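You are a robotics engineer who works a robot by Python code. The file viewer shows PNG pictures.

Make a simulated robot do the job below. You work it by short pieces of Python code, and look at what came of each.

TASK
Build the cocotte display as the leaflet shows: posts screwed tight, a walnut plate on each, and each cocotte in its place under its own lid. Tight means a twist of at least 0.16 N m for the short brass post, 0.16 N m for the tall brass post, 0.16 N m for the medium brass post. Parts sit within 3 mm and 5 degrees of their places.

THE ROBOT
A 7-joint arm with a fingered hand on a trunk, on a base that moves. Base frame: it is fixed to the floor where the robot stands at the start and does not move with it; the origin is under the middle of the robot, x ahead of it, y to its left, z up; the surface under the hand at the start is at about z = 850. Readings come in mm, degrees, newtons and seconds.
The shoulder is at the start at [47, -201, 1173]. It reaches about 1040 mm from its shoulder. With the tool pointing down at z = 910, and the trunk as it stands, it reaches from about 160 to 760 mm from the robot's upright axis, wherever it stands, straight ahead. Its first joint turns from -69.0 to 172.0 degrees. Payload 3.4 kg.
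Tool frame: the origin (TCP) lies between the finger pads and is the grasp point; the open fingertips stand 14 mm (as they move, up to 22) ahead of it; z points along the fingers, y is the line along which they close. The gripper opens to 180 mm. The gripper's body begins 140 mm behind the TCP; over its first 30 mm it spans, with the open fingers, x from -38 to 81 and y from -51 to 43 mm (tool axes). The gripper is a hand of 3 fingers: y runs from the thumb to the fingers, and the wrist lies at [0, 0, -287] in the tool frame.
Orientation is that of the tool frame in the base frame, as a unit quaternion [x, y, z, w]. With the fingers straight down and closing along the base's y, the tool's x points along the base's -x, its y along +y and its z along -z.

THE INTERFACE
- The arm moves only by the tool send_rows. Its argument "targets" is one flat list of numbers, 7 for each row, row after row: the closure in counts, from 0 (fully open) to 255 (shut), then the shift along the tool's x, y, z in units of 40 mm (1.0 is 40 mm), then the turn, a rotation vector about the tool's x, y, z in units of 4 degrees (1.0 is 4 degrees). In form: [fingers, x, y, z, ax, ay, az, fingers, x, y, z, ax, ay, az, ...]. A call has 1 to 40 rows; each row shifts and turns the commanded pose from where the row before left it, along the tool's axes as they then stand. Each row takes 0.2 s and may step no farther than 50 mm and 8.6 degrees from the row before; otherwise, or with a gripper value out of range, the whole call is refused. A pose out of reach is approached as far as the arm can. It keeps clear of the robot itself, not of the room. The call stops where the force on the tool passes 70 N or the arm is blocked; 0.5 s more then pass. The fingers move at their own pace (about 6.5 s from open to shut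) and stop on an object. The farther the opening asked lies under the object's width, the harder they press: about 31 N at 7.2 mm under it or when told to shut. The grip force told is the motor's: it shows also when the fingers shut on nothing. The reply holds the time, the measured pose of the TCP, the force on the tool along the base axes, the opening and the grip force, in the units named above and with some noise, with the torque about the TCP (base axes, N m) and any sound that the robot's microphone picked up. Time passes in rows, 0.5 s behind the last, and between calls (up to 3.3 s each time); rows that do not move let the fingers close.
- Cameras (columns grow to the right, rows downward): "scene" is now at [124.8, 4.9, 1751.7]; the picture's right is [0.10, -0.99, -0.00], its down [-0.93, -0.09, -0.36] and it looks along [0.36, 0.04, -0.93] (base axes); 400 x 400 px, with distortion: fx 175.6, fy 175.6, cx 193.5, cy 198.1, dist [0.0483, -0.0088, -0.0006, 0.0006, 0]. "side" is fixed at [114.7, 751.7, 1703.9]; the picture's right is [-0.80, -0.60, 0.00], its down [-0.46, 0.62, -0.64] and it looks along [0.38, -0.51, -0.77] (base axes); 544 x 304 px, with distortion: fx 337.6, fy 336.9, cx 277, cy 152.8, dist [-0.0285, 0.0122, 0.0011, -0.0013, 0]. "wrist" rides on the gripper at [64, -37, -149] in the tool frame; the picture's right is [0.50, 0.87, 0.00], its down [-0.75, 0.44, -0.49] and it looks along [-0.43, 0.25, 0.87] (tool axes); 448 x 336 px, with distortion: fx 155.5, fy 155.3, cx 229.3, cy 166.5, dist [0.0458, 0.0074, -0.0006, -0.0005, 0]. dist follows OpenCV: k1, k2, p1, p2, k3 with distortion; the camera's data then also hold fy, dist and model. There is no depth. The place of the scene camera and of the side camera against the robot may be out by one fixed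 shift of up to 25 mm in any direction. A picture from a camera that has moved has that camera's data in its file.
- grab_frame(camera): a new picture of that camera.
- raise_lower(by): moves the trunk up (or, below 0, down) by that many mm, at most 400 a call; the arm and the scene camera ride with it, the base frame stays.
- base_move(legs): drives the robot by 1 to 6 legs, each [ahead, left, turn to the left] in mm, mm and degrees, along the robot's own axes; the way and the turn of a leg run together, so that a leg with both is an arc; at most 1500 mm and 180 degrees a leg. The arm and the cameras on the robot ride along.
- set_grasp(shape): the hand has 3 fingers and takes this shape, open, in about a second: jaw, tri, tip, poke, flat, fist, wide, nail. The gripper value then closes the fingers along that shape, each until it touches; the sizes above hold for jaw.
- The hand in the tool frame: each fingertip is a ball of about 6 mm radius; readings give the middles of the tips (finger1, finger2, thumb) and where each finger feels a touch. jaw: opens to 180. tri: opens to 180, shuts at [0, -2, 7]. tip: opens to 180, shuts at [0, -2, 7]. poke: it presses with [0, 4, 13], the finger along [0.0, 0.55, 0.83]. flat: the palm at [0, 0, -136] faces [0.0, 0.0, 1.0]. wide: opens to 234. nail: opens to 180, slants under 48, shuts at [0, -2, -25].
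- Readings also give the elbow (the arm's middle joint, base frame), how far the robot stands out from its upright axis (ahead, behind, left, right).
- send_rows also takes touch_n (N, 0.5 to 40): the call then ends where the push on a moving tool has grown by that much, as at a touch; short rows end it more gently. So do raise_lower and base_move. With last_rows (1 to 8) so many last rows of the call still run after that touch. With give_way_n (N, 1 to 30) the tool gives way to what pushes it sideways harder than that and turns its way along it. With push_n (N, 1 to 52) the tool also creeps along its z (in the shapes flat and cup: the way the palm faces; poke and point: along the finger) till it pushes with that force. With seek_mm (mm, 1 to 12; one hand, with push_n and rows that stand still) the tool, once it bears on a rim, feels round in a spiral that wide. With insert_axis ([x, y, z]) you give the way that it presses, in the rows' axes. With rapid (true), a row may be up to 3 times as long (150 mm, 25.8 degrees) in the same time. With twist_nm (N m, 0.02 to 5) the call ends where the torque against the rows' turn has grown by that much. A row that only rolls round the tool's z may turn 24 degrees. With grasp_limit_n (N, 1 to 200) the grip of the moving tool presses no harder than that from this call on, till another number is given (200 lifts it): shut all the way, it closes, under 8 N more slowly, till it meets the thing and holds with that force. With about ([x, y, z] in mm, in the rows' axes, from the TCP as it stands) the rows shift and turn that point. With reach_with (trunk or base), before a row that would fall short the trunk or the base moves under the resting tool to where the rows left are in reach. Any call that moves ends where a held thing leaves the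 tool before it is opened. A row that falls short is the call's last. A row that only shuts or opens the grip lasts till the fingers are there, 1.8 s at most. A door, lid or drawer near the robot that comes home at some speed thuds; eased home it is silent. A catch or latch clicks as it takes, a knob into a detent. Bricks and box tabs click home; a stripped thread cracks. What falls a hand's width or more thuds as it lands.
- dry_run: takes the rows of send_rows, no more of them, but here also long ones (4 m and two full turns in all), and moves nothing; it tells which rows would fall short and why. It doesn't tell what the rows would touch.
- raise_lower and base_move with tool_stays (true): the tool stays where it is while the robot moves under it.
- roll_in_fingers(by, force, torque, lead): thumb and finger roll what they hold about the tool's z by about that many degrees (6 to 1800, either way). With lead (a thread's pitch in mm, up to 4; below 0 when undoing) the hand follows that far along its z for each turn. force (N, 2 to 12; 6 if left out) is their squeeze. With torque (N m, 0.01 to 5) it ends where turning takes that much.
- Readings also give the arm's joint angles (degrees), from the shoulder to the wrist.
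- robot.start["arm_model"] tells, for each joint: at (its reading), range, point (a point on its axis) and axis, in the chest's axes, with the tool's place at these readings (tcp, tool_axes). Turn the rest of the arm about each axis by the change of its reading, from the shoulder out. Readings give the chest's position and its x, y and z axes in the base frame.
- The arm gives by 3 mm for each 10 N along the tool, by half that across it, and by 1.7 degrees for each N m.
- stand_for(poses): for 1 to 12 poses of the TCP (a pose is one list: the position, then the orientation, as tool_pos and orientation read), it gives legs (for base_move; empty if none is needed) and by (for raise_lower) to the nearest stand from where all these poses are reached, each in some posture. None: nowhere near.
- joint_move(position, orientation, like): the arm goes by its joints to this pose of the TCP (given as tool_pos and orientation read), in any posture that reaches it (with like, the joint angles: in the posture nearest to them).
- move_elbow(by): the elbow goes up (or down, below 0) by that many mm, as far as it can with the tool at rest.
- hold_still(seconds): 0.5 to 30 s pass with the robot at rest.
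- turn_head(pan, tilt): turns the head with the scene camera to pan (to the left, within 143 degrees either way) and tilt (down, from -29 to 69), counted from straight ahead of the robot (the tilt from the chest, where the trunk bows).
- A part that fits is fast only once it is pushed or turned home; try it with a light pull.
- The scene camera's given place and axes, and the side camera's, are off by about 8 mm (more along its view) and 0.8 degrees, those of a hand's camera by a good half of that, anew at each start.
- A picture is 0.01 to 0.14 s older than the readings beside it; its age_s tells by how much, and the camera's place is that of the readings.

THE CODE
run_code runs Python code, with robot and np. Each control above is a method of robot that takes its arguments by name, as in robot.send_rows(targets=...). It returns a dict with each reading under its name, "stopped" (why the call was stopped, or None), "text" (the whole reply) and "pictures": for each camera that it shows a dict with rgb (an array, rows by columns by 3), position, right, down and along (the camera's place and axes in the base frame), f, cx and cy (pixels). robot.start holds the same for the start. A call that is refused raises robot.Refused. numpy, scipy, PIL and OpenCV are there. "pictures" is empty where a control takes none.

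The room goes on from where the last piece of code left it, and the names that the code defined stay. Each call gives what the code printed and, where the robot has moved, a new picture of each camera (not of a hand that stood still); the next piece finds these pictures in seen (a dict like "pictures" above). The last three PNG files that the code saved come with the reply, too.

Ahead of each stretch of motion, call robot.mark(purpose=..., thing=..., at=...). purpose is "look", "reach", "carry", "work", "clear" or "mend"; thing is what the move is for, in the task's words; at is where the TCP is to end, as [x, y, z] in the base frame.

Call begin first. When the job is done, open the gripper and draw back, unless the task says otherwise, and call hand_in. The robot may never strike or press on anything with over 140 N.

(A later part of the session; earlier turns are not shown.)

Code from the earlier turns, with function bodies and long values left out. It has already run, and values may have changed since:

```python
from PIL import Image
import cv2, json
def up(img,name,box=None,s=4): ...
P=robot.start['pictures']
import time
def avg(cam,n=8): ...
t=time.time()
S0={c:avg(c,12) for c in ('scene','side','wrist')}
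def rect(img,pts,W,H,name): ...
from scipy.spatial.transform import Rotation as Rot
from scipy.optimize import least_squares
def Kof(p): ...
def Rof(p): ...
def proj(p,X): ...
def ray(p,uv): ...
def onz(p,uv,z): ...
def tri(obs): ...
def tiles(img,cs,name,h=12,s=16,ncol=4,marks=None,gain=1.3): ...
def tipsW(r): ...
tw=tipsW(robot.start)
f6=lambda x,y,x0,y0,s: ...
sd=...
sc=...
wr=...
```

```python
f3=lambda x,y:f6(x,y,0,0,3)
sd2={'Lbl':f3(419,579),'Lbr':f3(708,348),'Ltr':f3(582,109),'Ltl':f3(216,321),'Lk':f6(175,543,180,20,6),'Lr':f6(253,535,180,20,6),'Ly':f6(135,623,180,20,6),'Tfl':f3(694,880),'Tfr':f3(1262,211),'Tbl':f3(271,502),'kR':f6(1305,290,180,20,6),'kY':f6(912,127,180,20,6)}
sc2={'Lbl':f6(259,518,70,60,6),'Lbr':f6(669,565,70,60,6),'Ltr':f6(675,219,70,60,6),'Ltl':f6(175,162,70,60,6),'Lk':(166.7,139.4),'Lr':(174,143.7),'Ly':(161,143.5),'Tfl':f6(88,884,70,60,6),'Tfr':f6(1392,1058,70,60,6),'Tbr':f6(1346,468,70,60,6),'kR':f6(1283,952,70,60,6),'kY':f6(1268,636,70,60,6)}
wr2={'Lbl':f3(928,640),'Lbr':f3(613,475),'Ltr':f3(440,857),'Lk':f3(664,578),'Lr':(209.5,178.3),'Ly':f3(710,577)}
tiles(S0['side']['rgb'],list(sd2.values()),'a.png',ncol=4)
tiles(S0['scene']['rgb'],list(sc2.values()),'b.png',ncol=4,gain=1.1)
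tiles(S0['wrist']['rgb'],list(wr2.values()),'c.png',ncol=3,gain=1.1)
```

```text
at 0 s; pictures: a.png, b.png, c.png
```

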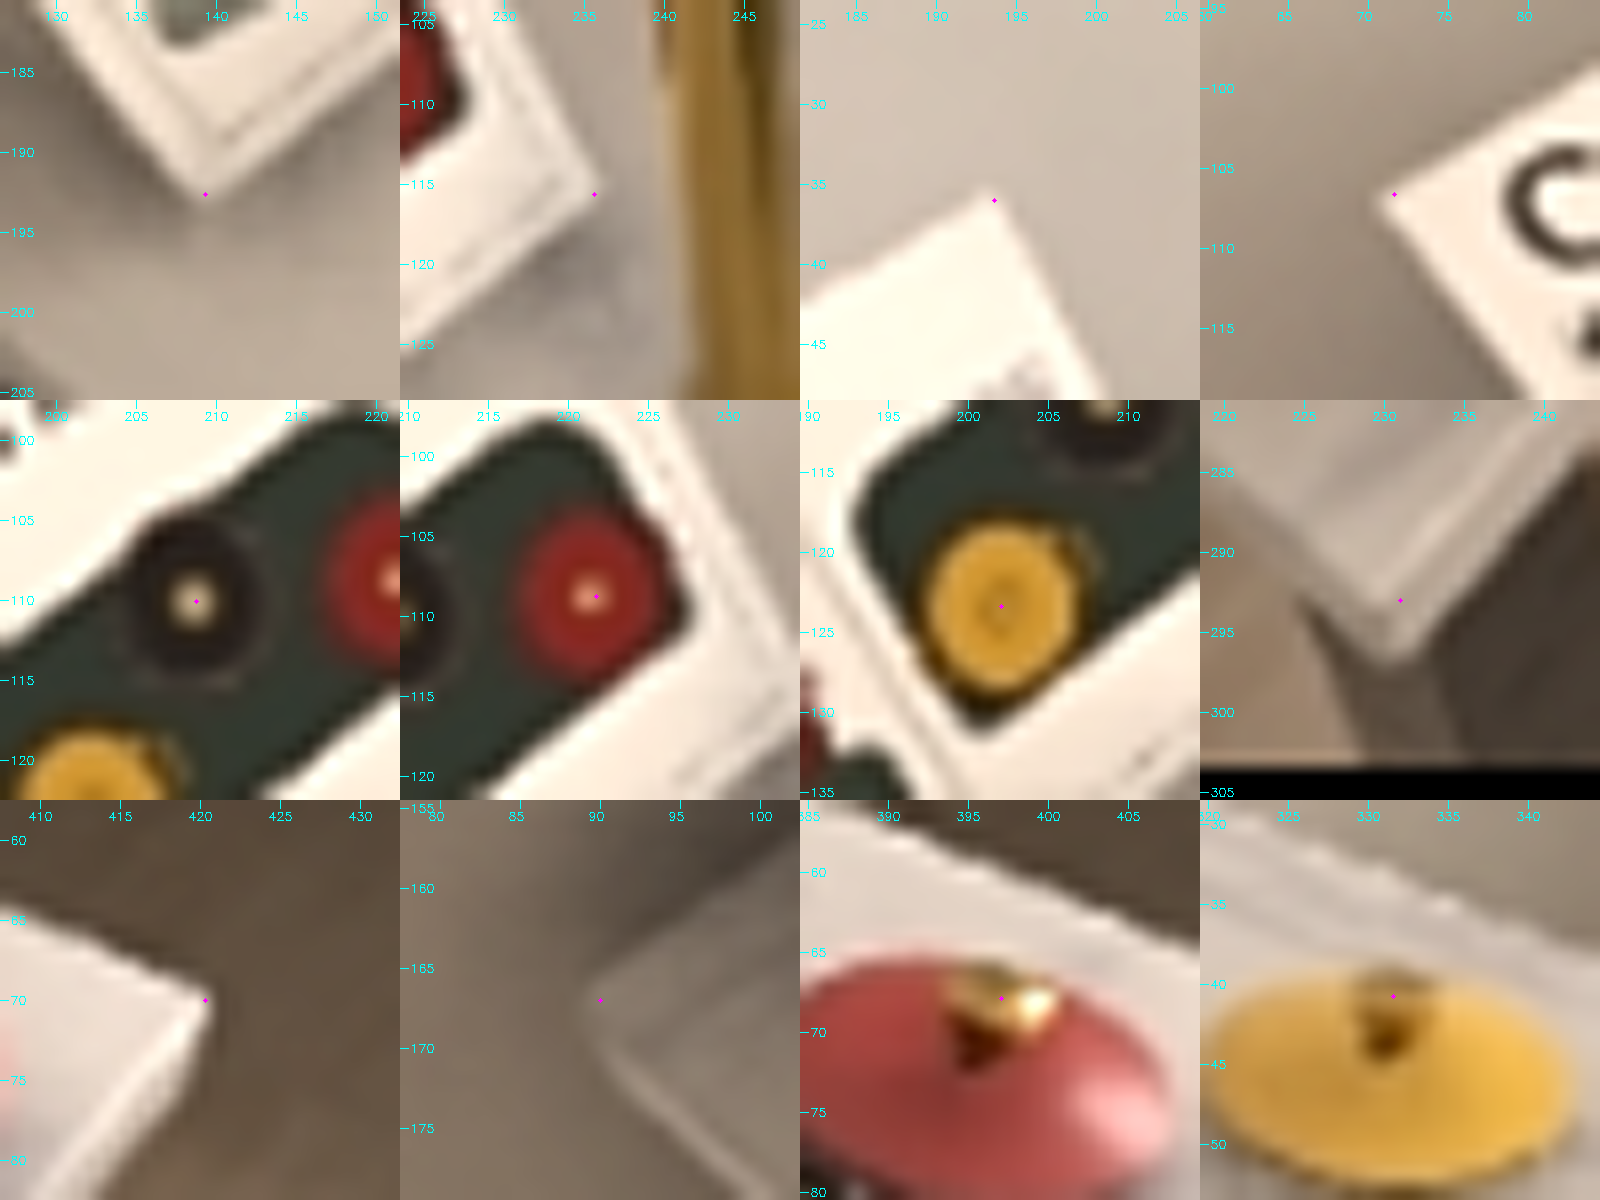

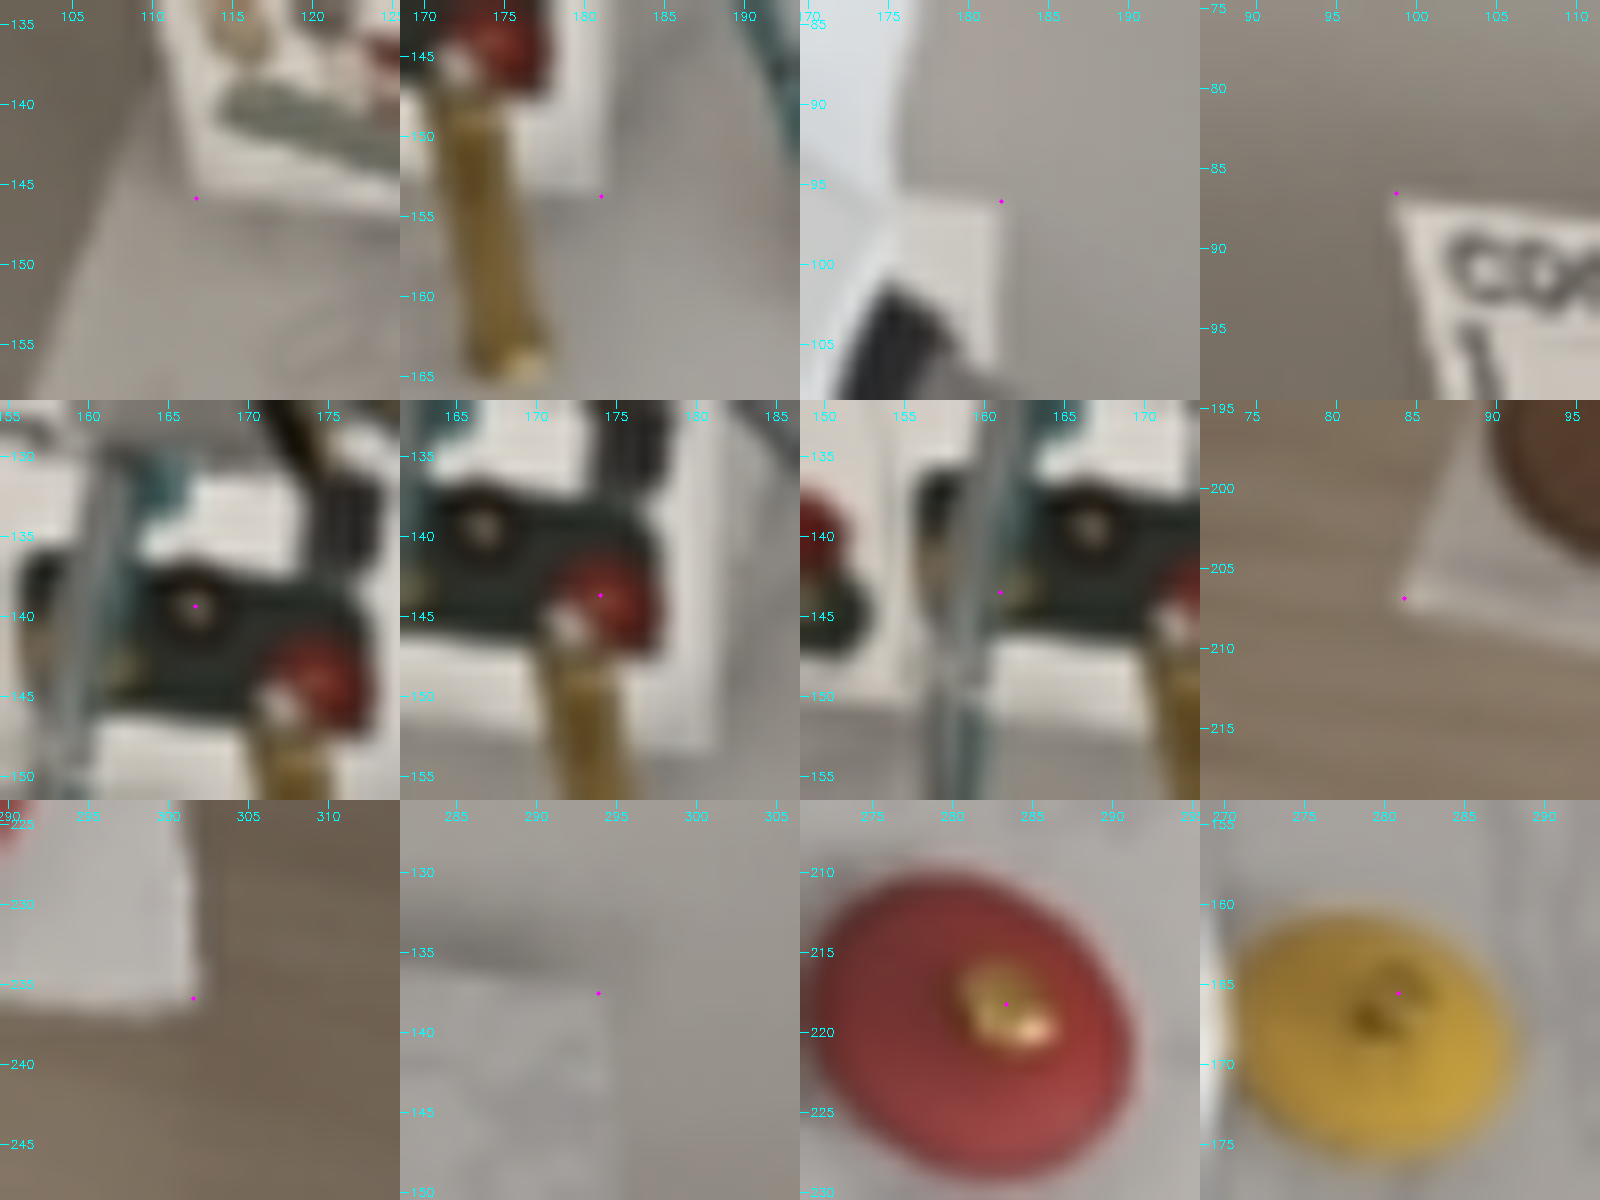

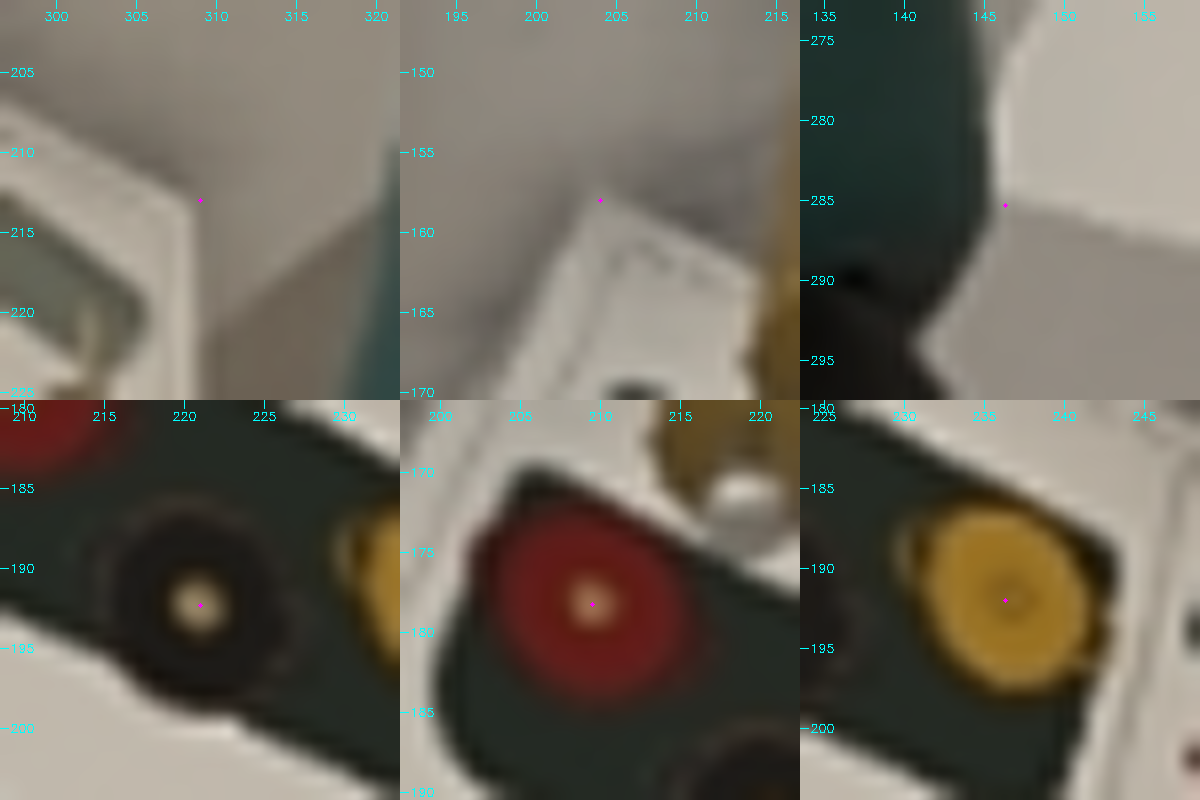

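```python
OBS=[]  # (cam, picture, name, uv, sigma)
KNOWN={}
def add(cam,p,d,sig=0.4):
    q={k:v for k,v in p.items() if k!='rgb'}
    for k,uv in d.items(): OBS.append((cam,q,k,np.array(uv,float),sig))
add('side',S0['side'],{'sL':(299.7,152.4),'sM':(305.2,118.5),'sR':(343.1,105.2),'pT':(242.7,92.2),'pM':(262.1,176.6),'pS':(282.1,179.0),'Lbl':(139.2,193.2),'Lbr':(236.1,115.6),'Ltr':(193.5,35.3),'Ltl':(70.4,107),'Lk':(208.5,110.1),'Lr':(221.3,108.8),'Ly':(202.1,123.4),'kR':(397,67.6),'kY':(331.6,40.8)})
add('side',S0['side'],{'Tfl':(230.3,292.5),'Tfr':(420.8,69.6),'f1':(281.6,96.6),'f2':(233.8,73.0),'th':(287.4,59.1)},0.6)
add('scene',S0['scene'],{'sL':(167.9,195.5),'sM':(194.5,186.2),'sR':(218.7,200.5),'pT':(171.6,145.2),'pM':(128.5,186.1),'pS':(141.8,196.2),'Lbl':(112.7,145.6),'Lbr':(181.3,153.7),'Ltr':(182.4,96.1),'Ltl':(98.4,86.9),'Lk':(166.7,139.4),'Lr':(174.1,143.9),'kR':(283.3,218.2),'kY':(280.8,165.6)})
add('scene',S0['scene'],{'Tfl':(84,206.3),'Tfr':(302,236.5),'f1':(158.8,163.7),'th':(194.3,150.3),'f2':(164.6,132.3)},0.6)
add('wrist',S0['wrist'],{'sL':(280.2,53.5),'sM':(200.7,48.7),'pT':(219.2,172.6),'pM':(375.8,110.8),'pS':(347.1,78.6),'Lbl':(308.6,213),'Lbr':(203.9,157.3),'Lk':(220.9,192.3),'Lr':(209.5,178.2),'Ly':(236.6,191.9)},0.5)
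add('wrist',S0['wrist'],{'f1':(316,104.5),'f2':(228.7,212.5),'th':(141,104.5)},1.5)
KNOWN.update(f1=tw[0],f2=tw[1],th=tw[2])
COR={c:np.zeros(6) for c in ('scene','side','wrist')}
def cor(cam,p,c=None):
    c=COR[cam] if c is None else c
    R=Rof(p); R2=R@Rot.from_rotvec(np.radians(c[3:])).as_matrix()
    q=dict(p); q['position']=np.array(p['position'])+R@c[:3]; q['right'],q['down'],q['along']=R2.T
    return q
PTS={}
EXTRA=[lambda P:[(P['sL'][2]-P['sM'][2])/.3,(P['sL'][2]-P['sR'][2])/.3,(P['Lbl'][2]-P['Lbr'][2])/.5,(P['Ltl'][2]-P['Ltr'][2])/.5,(P['Tfl'][2]-P['Tfr'][2])/1,(P['kR'][2]-P['kY'][2])/.5]]
def BA(verbose=True):
    names=sorted({o[2] for o in OBS if o[2] not in KNOWN})
    cams=['scene','side','wrist']
    for n in names:
        if n not in PTS: PTS[n]=tri([(cor(o[0],o[1]),o[3]) for o in OBS if o[2]==n])[0]
    x0=np.r_[np.concatenate([COR[c] for c in cams]),np.concatenate([PTS[n] for n in names])]
    groups={}
    for o in OBS: groups.setdefault(id(o[1]),[]).append(o)
    def res(x):
        C={c:x[6*i:6*i+6] for i,c in enumerate(cams)}; P=dict(zip(names,x[18:].reshape(-1,3))); P.update(KNOWN)
        r=[]
        for g in groups.values():
            q=cor(g[0][0],g[0][1],C[g[0][0]])
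            r.append(((proj(q,[P[o[2]] for o in g])-np.array([o[3] for o in g]))/np.array([o[4] for o in g])[:,None]).ravel())
        r+= [C['scene']/[14,14,16,.7,.7,.7],C['side']/[14,14,16,.7,.7,.7],C['wrist']/[3.5,3.5,5,.4,.4,.4]]
        for e in EXTRA: r.append(np.array(e(P)))
        return np.concatenate(r)
    s=least_squares(res,x0,loss='soft_l1',f_scale=1.5)
    cov=np.linalg.inv(s.jac.T@s.jac); sg=np.sqrt(np.diag(cov))
    for i,c in enumerate(cams): COR[c]=s.x[6*i:6*i+6]; print(c,COR[c],sg[6*i:6*i+6])
    for i,n in enumerate(names):
        PTS[n]=s.x[18+3*i:21+3*i]
        if verbose: print(n,PTS[n],sg[18+3*i:21+3*i],[(o[0][:2],(proj(cor(o[0],o[1]),PTS[n])[0]-o[3]).round(1).tolist()) for o in OBS if o[2]==n])
    if verbose:
        for n in KNOWN: print(n,[(o[0][:2],(proj(cor(o[0],o[1]),KNOWN[n])[0]-o[3]).round(1).tolist()) for o in OBS if o[2]==n])
    print('cost',s.cost,len(s.fun))
BA()
```

```text
scene [-3.67  7.12  2.36 -0.13 -0.06  0.2 ] [4.81 5.57 5.85 0.36 0.31 0.27]
side [ 2.92  9.37  9.95 -0.08  0.37  0.13] [4.84 4.92 7.09 0.29 0.28 0.26]
wrist [ 3.06  4.9  -1.96 -0.07 -0.13 -0.09] [1.44 1.33 1.28 0.28 0.31 0.26]
Lbl [744.1  560.4  862.13] [3.27 3.57 3.82] [('si', [0.0, 0.2]), ('sc', [0.2, -0.1]), ('wr', [-0.1, 0.1])]
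Lbr [730.13 148.39 862.06] [2.68 1.8  3.83] [('si', [0.1, -0.2]), ('sc', [-0.6, -0.2]), ('wr', [-0.0, -0.2])]
Lk [771.79 229.69 925.43] [2.84 1.66 3.41] [('si', [0.0, 0.0]), ('sc', [-0.0, 0.0]), ('wr', [-0.1, 0.1])]
Lr [758.47 186.17 906.29] [2.87 1.62 3.71] [('si', [-0.0, -0.0]), ('sc', [0.2, 0.3]), ('wr', [0.1, 0.2])]
Ltl [ 894.18  556.26 1115.43] [4.64 3.49 2.74] [('si', [-0.0, 0.1]), ('sc', [0.1, -0.0])]
Ltr [ 881.55  140.81 1115.39] [3.77 2.27 2.74] [('si', [0.1, 0.0]), ('sc', [-0.1, -0.2])]
Ly [761.17 274.74 906.73] [2.83 1.88 3.56] [('si', [0.0, 0.0]), ('wr', [-0.0, 0.0])]
Tfl [349.76 611.74 857.76] [3.34 4.05 5.03] [('si', [-0.2, -0.2]), ('sc', [-0.0, 0.8])]
Tfr [ 307.68 -504.68  857.76] [4.41 7.61 5.07] [('si', [0.1, 0.0]), ('sc', [0.0, -0.1])]
kR [ 379.97 -406.87  892.69] [3.63 6.39 5.18] [('si', [-0.1, 0.0]), ('sc', [0.1, 0.1])]
kY [ 680.39 -416.09  892.67] [4.64 6.45 5.19] [('si', [0.0, -0.1]), ('sc', [-0.1, -0.0])]
pM [445.15 359.75 969.93] [1.57 2.01 2.36] [('si', [0.1, 0.0]), ('sc', [-0.0, -0.1]), ('wr', [-0.0, 0.1])]
pS [419.54 305.63 918.74] [1.69 1.84 2.75] [('si', [-0.1, 0.0]), ('sc', [-0.3, -0.4]), ('wr', [-0.1, -0.3])]
pT [ 664.48  173.32 1017.81] [1.77 1.13 2.41] [('si', [-0.1, -0.1]), ('sc', [0.3, 0.3]), ('wr', [0.1, 0.1])]
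sL [444.26 178.17 893.48] [1.52 1.41 2.85] [('si', [0.0, 0.0]), ('sc', [-0.0, -0.0]), ('wr', [-0.0, 0.0])]
sM [512.29  44.98 893.46] [1.47 1.63 2.85] [('si', [-0.1, -0.0]), ('sc', [-0.0, -0.2]), ('wr', [0.0, -0.1])]
sR [442.19 -88.21 893.49] [2.26 2.89 2.86] [('si', [-0.0, 0.1]), ('sc', [0.1, -0.0])]
f1 [('si', [0.0, -0.2]), ('sc', [-0.2, 0.4]), ('wr', [0.3, 0.5])]
f2 [('si', [-0.0, -0.3]), ('sc', [0.2, 0.1]), ('wr', [-0.3, 0.8])]
th [('si', [0.1, 0.1]), ('sc', [0.1, 0.2]), ('wr', [0.8, 0.1])]
cost 8.682289028049224 128
at 0 s; pictures: none, as the robot has not moved
```

```python
def zoom(p,box,s,name,curves=(),gain=1.3,step=10,pts=()):
    img=p['rgb'][box[1]:box[3],box[0]:box[2]]
    t=cv2.resize(np.clip(img*gain,0,255).astype(np.uint8),None,fx=s,fy=s,interpolation=cv2.INTER_CUBIC)
    for u in range(box[0],box[2]):
        if u%step==0:
            x=int((u-box[0]+.5)*s); cv2.line(t,(x,0),(x,8),(0,255,255),1); cv2.putText(t,str(u),(x-12,20),0,.4,(0,255,255),1)
    for v in range(box[1],box[3]):
        if v%step==0:
            y=int((v-box[1]+.5)*s); cv2.line(t,(0,y),(8,y),(0,255,255),1); cv2.putText(t,str(v),(10,y+4),0,.4,(0,255,255),1)
    for c in curves:
        uv=(proj(p,c)-[box[0],box[1]]+.5)*s
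        for a in uv:
            if abs(a).max()<1e4: cv2.circle(t,(int(a[0]),int(a[1])),1,(0,255,0),-1)
    for a in pts:
        a=(np.array(a)-[box[0],box[1]]+.5)*s; cv2.circle(t,(int(a[0]),int(a[1])),2,(255,0,255),-1)
    if name: Image.fromarray(t).save(name)
    return t
def circ(x,y,z,r,n=48):
    a=np.linspace(0,2*np.pi,n,endpoint=False); return np.c_[x+r*np.cos(a),y+r*np.sin(a),np.full(n,z)]
C0={c:cor(c,S0[c]) for c in S0}
zoom(C0['side'],(245,25,420,115),10,'a.png')
zoom(C0['wrist'],(260,55,448,190),9,'b.png')
zoom(C0['wrist'],(0,0,240,180),7,'c.png')
```

```text
at 0 s; pictures: a.png, b.png, c.png
```

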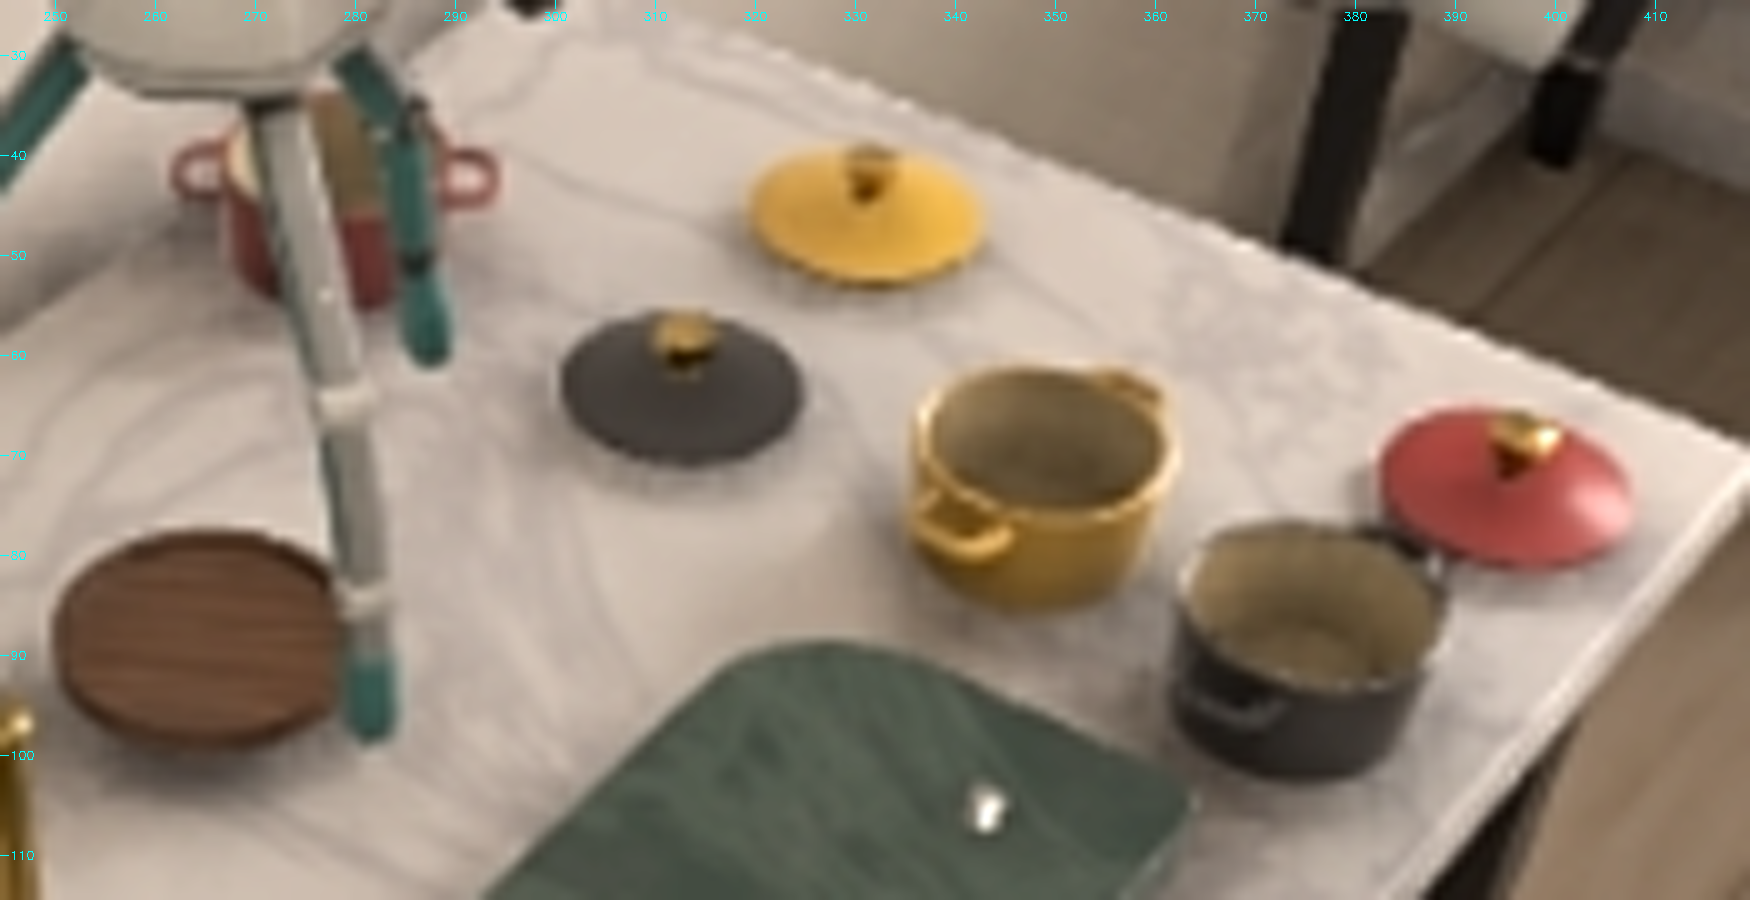

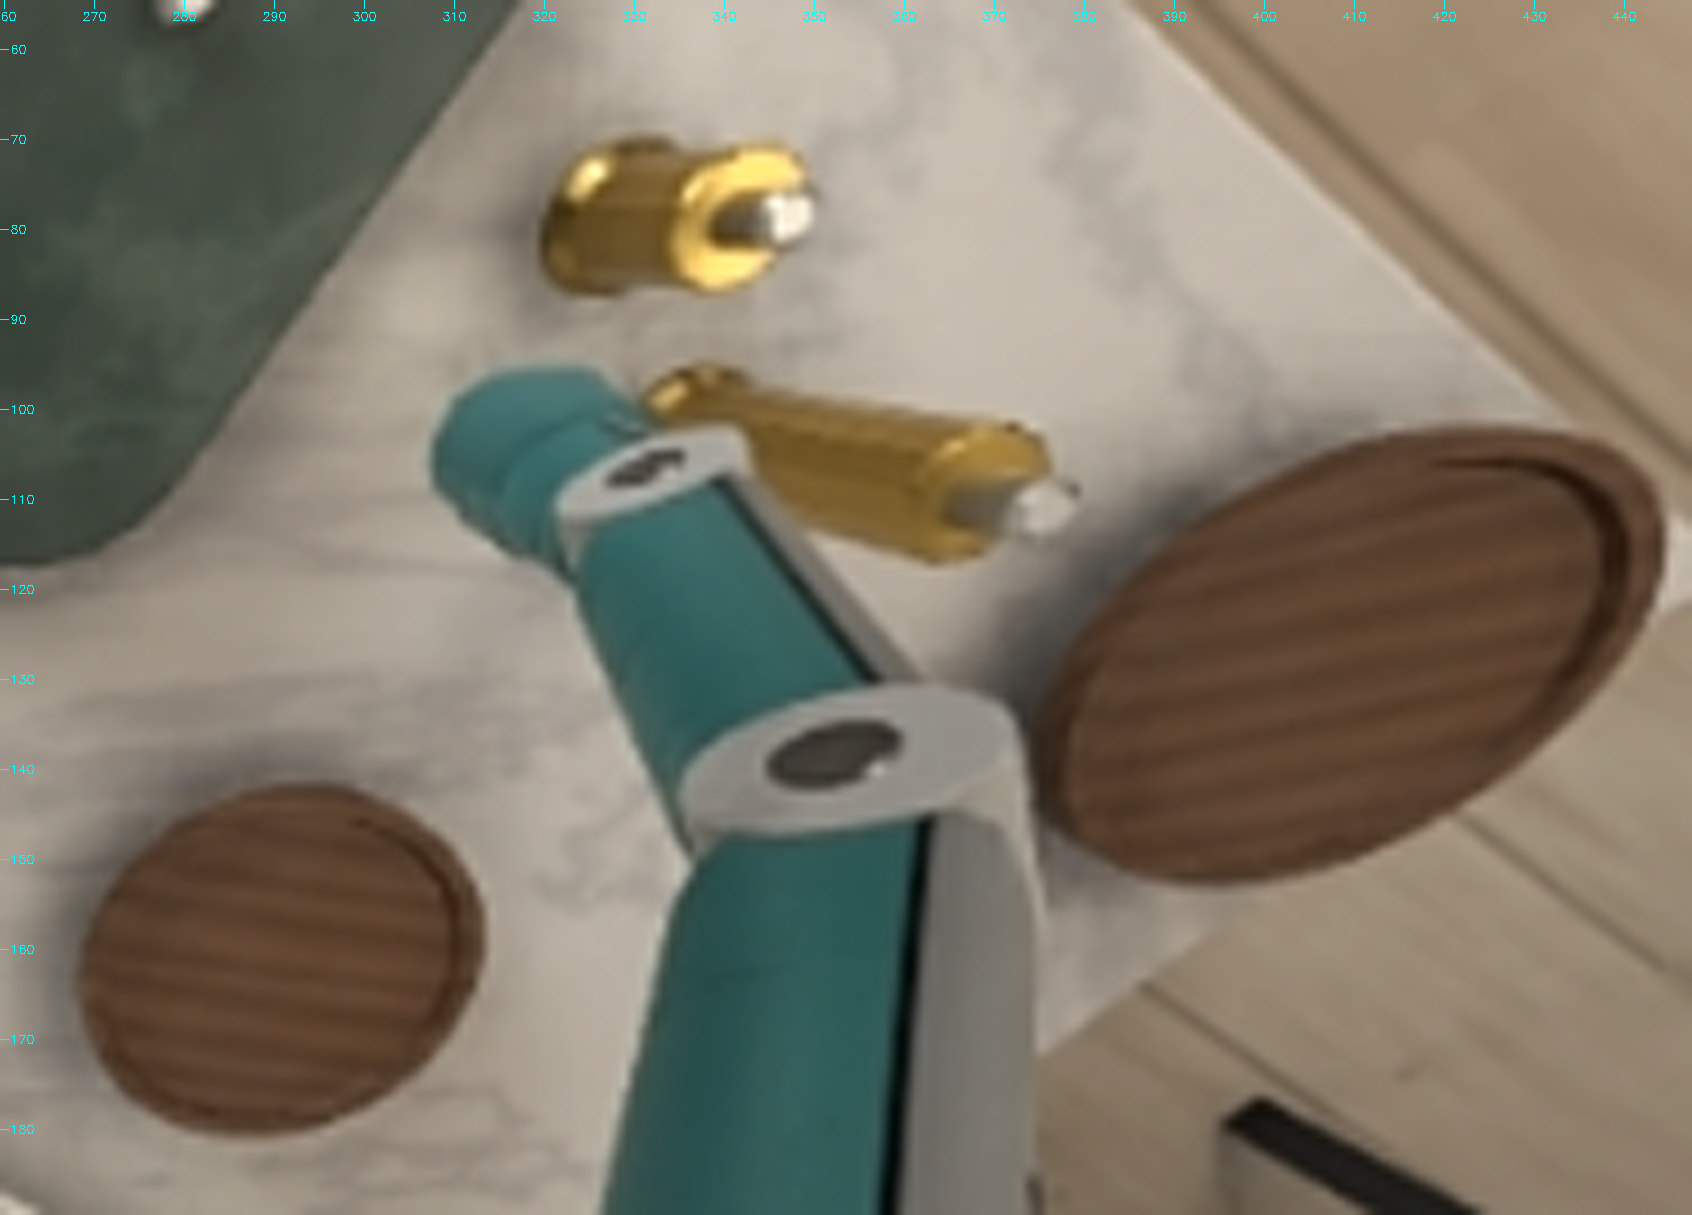

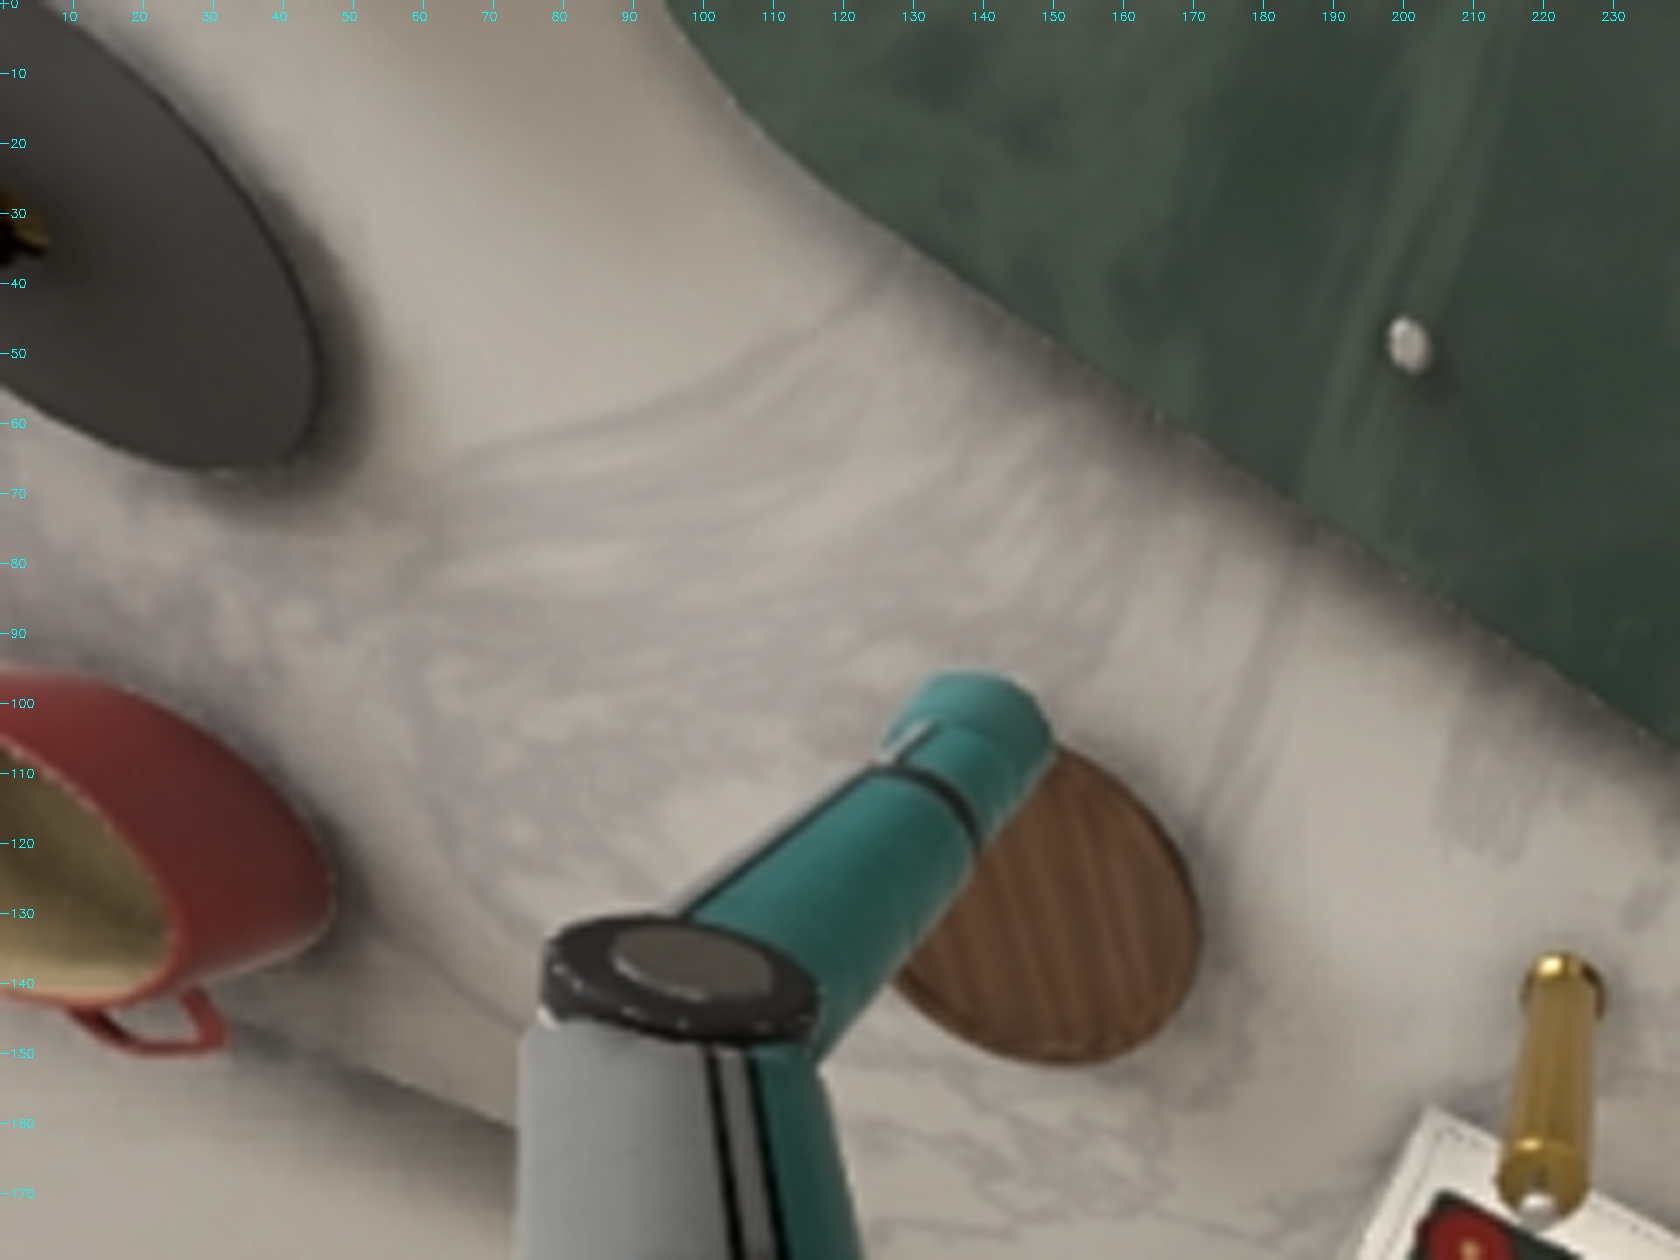

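```python
from scipy.ndimage import map_coordinates, gaussian_filter1d
from scipy.spatial import ConvexHull
def support(p,rings,angs,n=180):
    uv=np.vstack([proj(p,circ(*r,n=n)) for r in rings]); N=np.c_[np.cos(angs),np.sin(angs)]
    d=uv@N.T; i=d.argmax(0); return uv[i],N
def edges(p,uv,N,w=2.5,minc=12):
    img=p['rgb'].astype(float); ts=np.arange(-w-1,w+1.01,.1); out=[];ok=[]
    for a,n in zip(uv,N):
        q=a+ts[:,None]*n
        if q.min()<0 or q[:,0].max()>img.shape[1]-1 or q[:,1].max()>img.shape[0]-1: out.append(a);ok.append(False);continue
        pr=np.stack([map_coordinates(img[...,c],[q[:,1],q[:,0]],order=1) for c in range(3)],1)
        g=np.linalg.norm(gaussian_filter1d(pr,5,axis=0,order=1),axis=1)*10
        g2=g[10:-10]; i=g2.argmax()
        out.append(q[10+i]); ok.append(g2[i]>minc and 0<i<len(g2)-1)
    return np.array(out),np.array(ok)
def fitsil(views,model,x0,w=(3,2,1.5),na=48,prior=None,sel=None,minc=12):
    x=np.array(x0,float); angs=np.linspace(0,2*np.pi,na,endpoint=False)
    for ww in w:
        D=[]
        for j,p in enumerate(views):
            uv,N=support(p,model(x),angs); e,ok=edges(p,uv,N,ww,minc)
            if sel is not None and sel[j] is not None: ok&=sel[j](e,N)
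            D.append((p,e[ok],angs[ok]))
        def res(x):
            r=[]
            for p,e,a in D:
                uv,N=support(p,model(x),a); r.append(((uv-e)*N).sum(1)/.3)
            if prior is not None: r.append((x-np.array(x0))/np.array(prior))
            return np.concatenate(r)
        s=least_squares(res,x,loss='cauchy',f_scale=1.,diff_step=None,x_scale=1.); x=s.x
    sg=np.sqrt(np.diag(np.linalg.pinv(s.jac.T@s.jac)))
    return x,sg,np.median(abs(s.fun))*.3,[d[1] for d in D]
plate=lambda x:[(x[0],x[1],x[2],x[3]),(x[0],x[1],x[2]-x[4],x[3])]
PL={}
for n,uv in dict(A=f3(693,736),B=f3(656,497),C=f3(799,265)).items():
    X=onz(C0['side'],uv,875)[0]
    x,sg,m,E=fitsil([C0['side'],C0['scene'],C0['wrist']],plate,[X[0],X[1],877,54,5],prior=[20,20,20,10,3]); print(n,x,sg,m); PL[n]=x
for n,uv in dict(Y=(331,46),K=(312.5,63.3),R=(395,73.3)).items():
    X=onz(C0['side'],uv,865)[0]
    vs=[C0['side']]+([C0['scene']] if n!='K' else [C0['wrist']])
    x,sg,m,E=fitsil(vs,plate,[X[0],X[1],866,48,2],prior=[20,20,10,10,2]); print('lid',n,x,sg,m); PL['l'+n]=x
pot=lambda x:[(x[0],x[1],x[2],x[3]),(x[0],x[1],862,x[4])]
for n,uv in dict(Y=(349,69),K=(375.7,85),R=(277.8,39.7)).items():
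    X=onz(C0['side'],uv,908)[0]
    vs=[C0['side']]+([C0['scene'],C0['wrist']] if n=='R' else [])
    x,sg,m,E=fitsil(vs,pot,[X[0],X[1],908,48,44],prior=[20,20,10,10,5]); print('pot',n,x,sg,m); PL['c'+n]=x
post=lambda x:[(x[0],x[1],x[2],x[3])]
cv=[]
for n in 'SMT':
    P_=PTS['p'+n]; cv+=[circ(P_[0],P_[1],P_[2],4,16),circ(P_[0],P_[1],P_[2]-13,12,24),circ(P_[0],P_[1],858,15,24)]
for n in 'ABC': cv+=[circ(*r) for r in plate(PL[n])]
for n in 'YKR': cv+=[circ(*r) for r in plate(PL['l'+n])[:1]]+[circ(*r) for r in pot(PL['c'+n])]
zoom(C0['side'],(190,25,420,275),6,'a.png',cv)
zoom(C0['wrist'],(190,35,448,190),7,'b.png',cv)
```

```text
A [417.8  527.32 890.54  57.44  13.21] [0.18 0.19 0.39 0.25 1.16] 0.18662227427086886
B [615.51 358.07 889.2   57.56  11.58] [0.2  0.17 0.49 0.23 1.03] 0.104968962001213
C [720.24  -6.07 890.16  57.35  11.04] [0.41 0.37 0.84 0.34 1.1 ] 0.1210146351373684
lid Y [ 680.4  -416.95  867.3    49.28    0.  ] [0.63 0.91 1.02 0.4  1.26] 0.10866293579037514
lid K [ 675.72 -261.89  870.05   49.42    4.31] [1.15 2.18 2.   0.45 1.33] 0.10287698995399559
lid R [ 380.59 -408.22  866.95   48.95    6.82] [0.4  0.65 0.9  0.35 1.35] 0.10161030295961991
pot Y [ 515.59 -260.15  915.67   43.82   39.94] [0.99 2.22 1.9  0.48 1.58] 0.10673226911942729
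pot K [ 393.14 -237.36  913.17   45.85   43.01] [0.44 1.02 1.44 1.06 0.6 ] 0.10159843083201558
pot R [ 850.1  -262.6   909.56   47.5    43.53] [0.79 0.97 1.48 0.47 0.6 ] 0.27013828377809596
at 0 s; pictures: a.png, b.png
```

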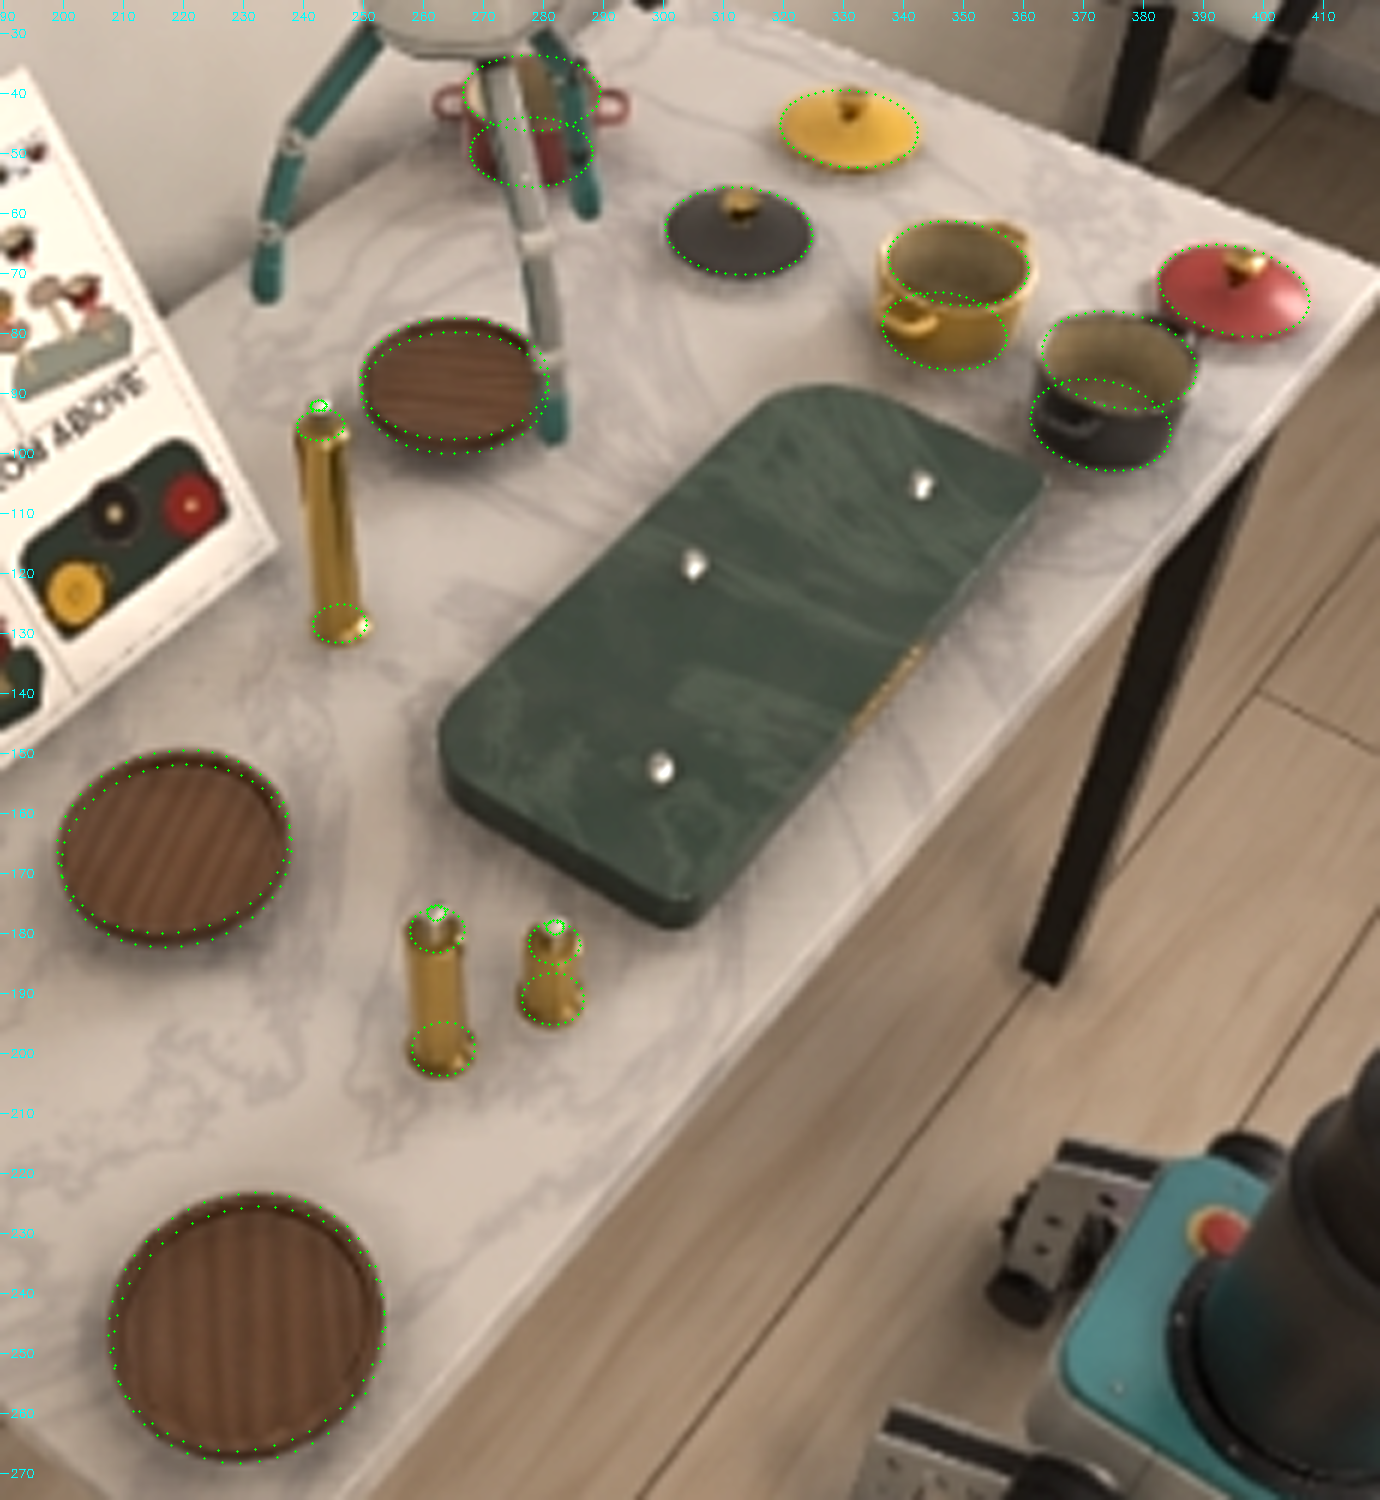

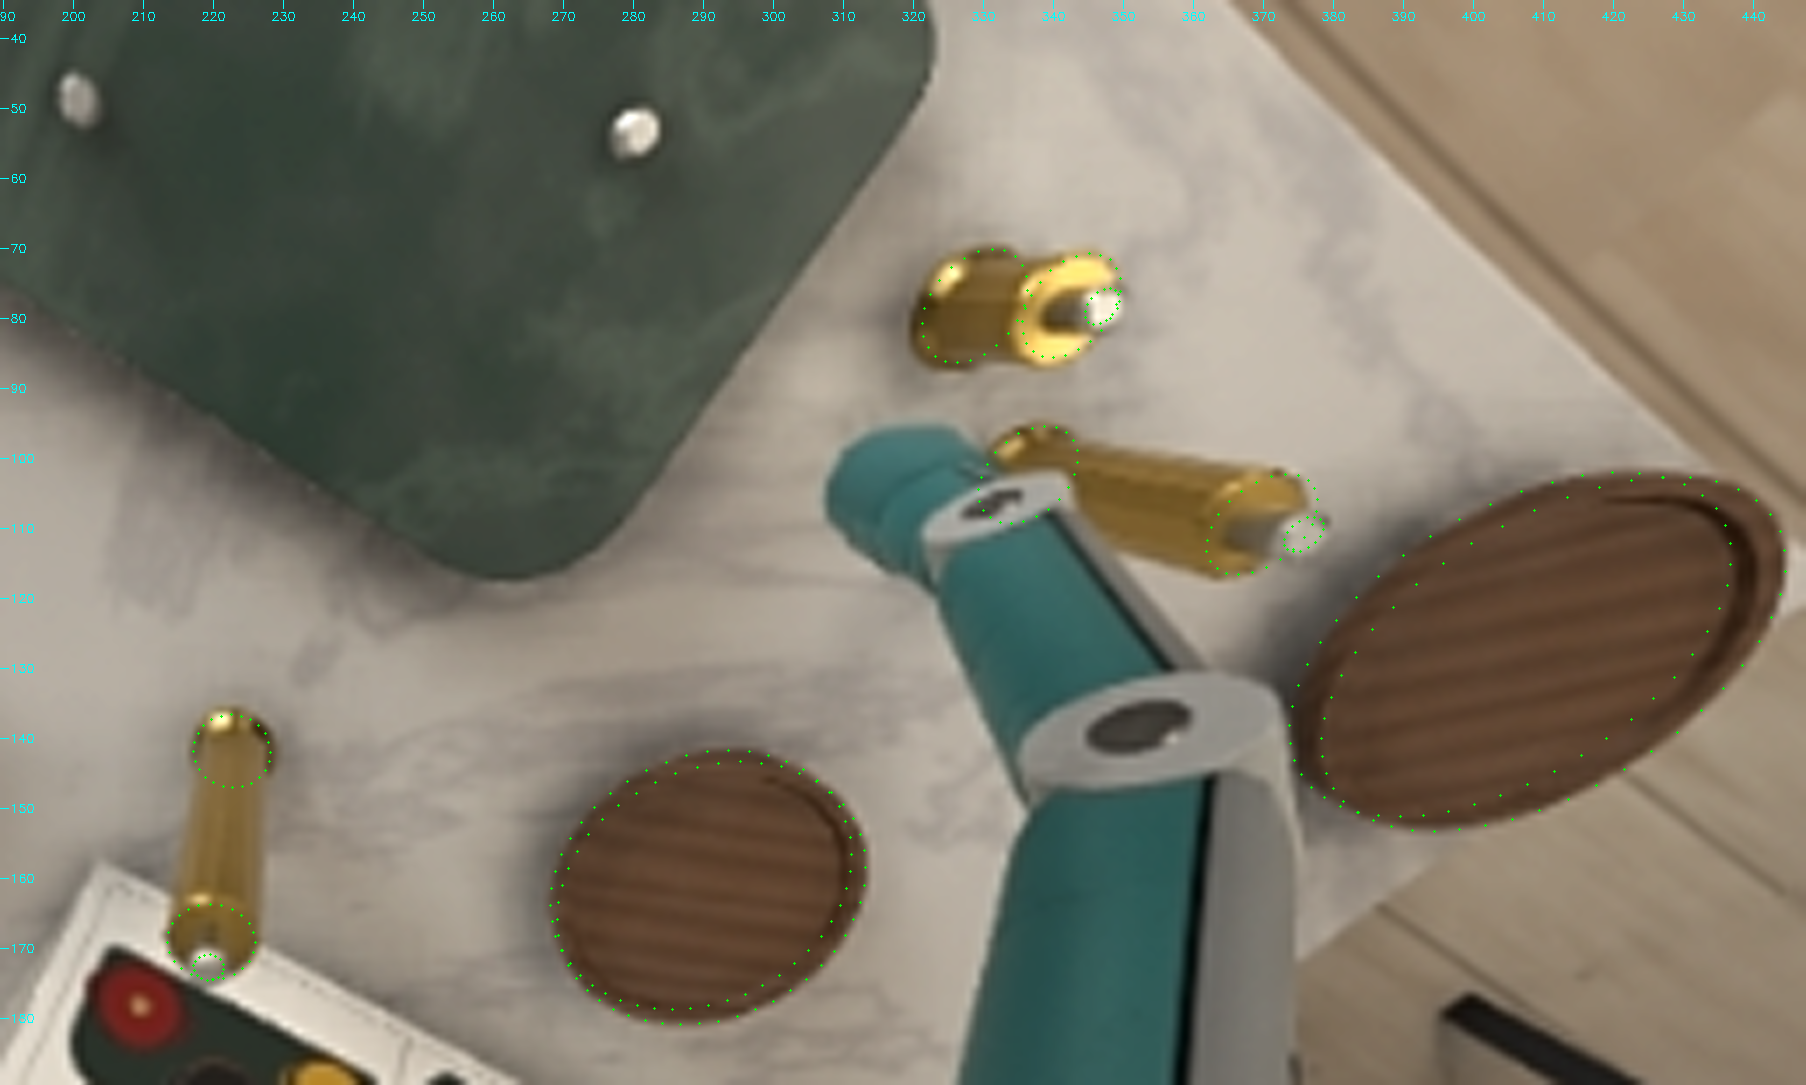

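```python
R0=Rot.from_quat([0,1,0,0])
def Ry(psi): return Rot.from_euler('z',psi,degrees=True)*R0
def pose(x,y,z,psi=0): return [float(x),float(y),float(z)]+Ry(psi).as_quat().tolist()
def show(r):
    print({k:v for k,v in r.items() if k not in('pictures','text')})
G1=[pose(445,360,905),pose(420,306,890),pose(664,173,920),pose(444,178,930),pose(512,45,950),pose(442,-88,920),pose(418,527,885),pose(615,358,885),pose(720,-6,885),pose(512,45,1110),pose(444,178,1070)]
G2=[pose(850,-263,900),pose(393,-237,900),pose(516,-260,900),pose(680,-417,885),pose(381,-408,885),pose(512,45,1190),pose(444,178,1190),pose(442,-88,1000),pose(393,-237,1100)]
show(robot.stand_for(poses=G1)); show(robot.stand_for(poses=G2))
show(robot.stand_for(poses=G2+[G1[6],G1[7]]))
AM=robot.start['arm_model']
def FK(q):
    T=np.eye(4); pts=[]
    for i in range(7):
        p=np.array(AM['point'][i]); a=np.array(AM['axis'][i]); a=a/np.linalg.norm(a)
        pts.append(T[:3,:3]@p+T[:3,3])
        Ri=Rot.from_rotvec(a*np.radians(q[i]-AM['at'][i])).as_matrix(); Ti=np.eye(4); Ti[:3,:3]=Ri; Ti[:3,3]=p-Ri@p; T=T@Ti
    return T[:3,:3]@np.array(AM['tcp'])+T[:3,3],T[:3,:3]@np.array(AM['tool_axes']).T,np.array(pts)
for e in (2,20,40,72,100,120,144):
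    q=list(AM['at']); q[3]=e; _,_,pts=FK(q); print(e,np.linalg.norm(pts[5]-pts[1]))
```

```text
{'stopped': None, 'legs': [[75.0, 225.0, 0.0]], 'by': 0.0}
{'stopped': None, 'legs': [[75.0, 0.0, 0.0], [0.0, 0.0, 15.0]], 'by': 0.0}
{'stopped': None, 'legs': [[150.0, 150.0, 0.0], [0.0, 0.0, 15.0]], 'by': 0.0}
2 745.1064780538579
20 754.6769843732419
40 743.5335801866606
72 679.1396310854936
100 579.3946913779678
120 486.6759473019089
144 356.24314523408816
at 0 s; pictures: scene, wrist, side
```

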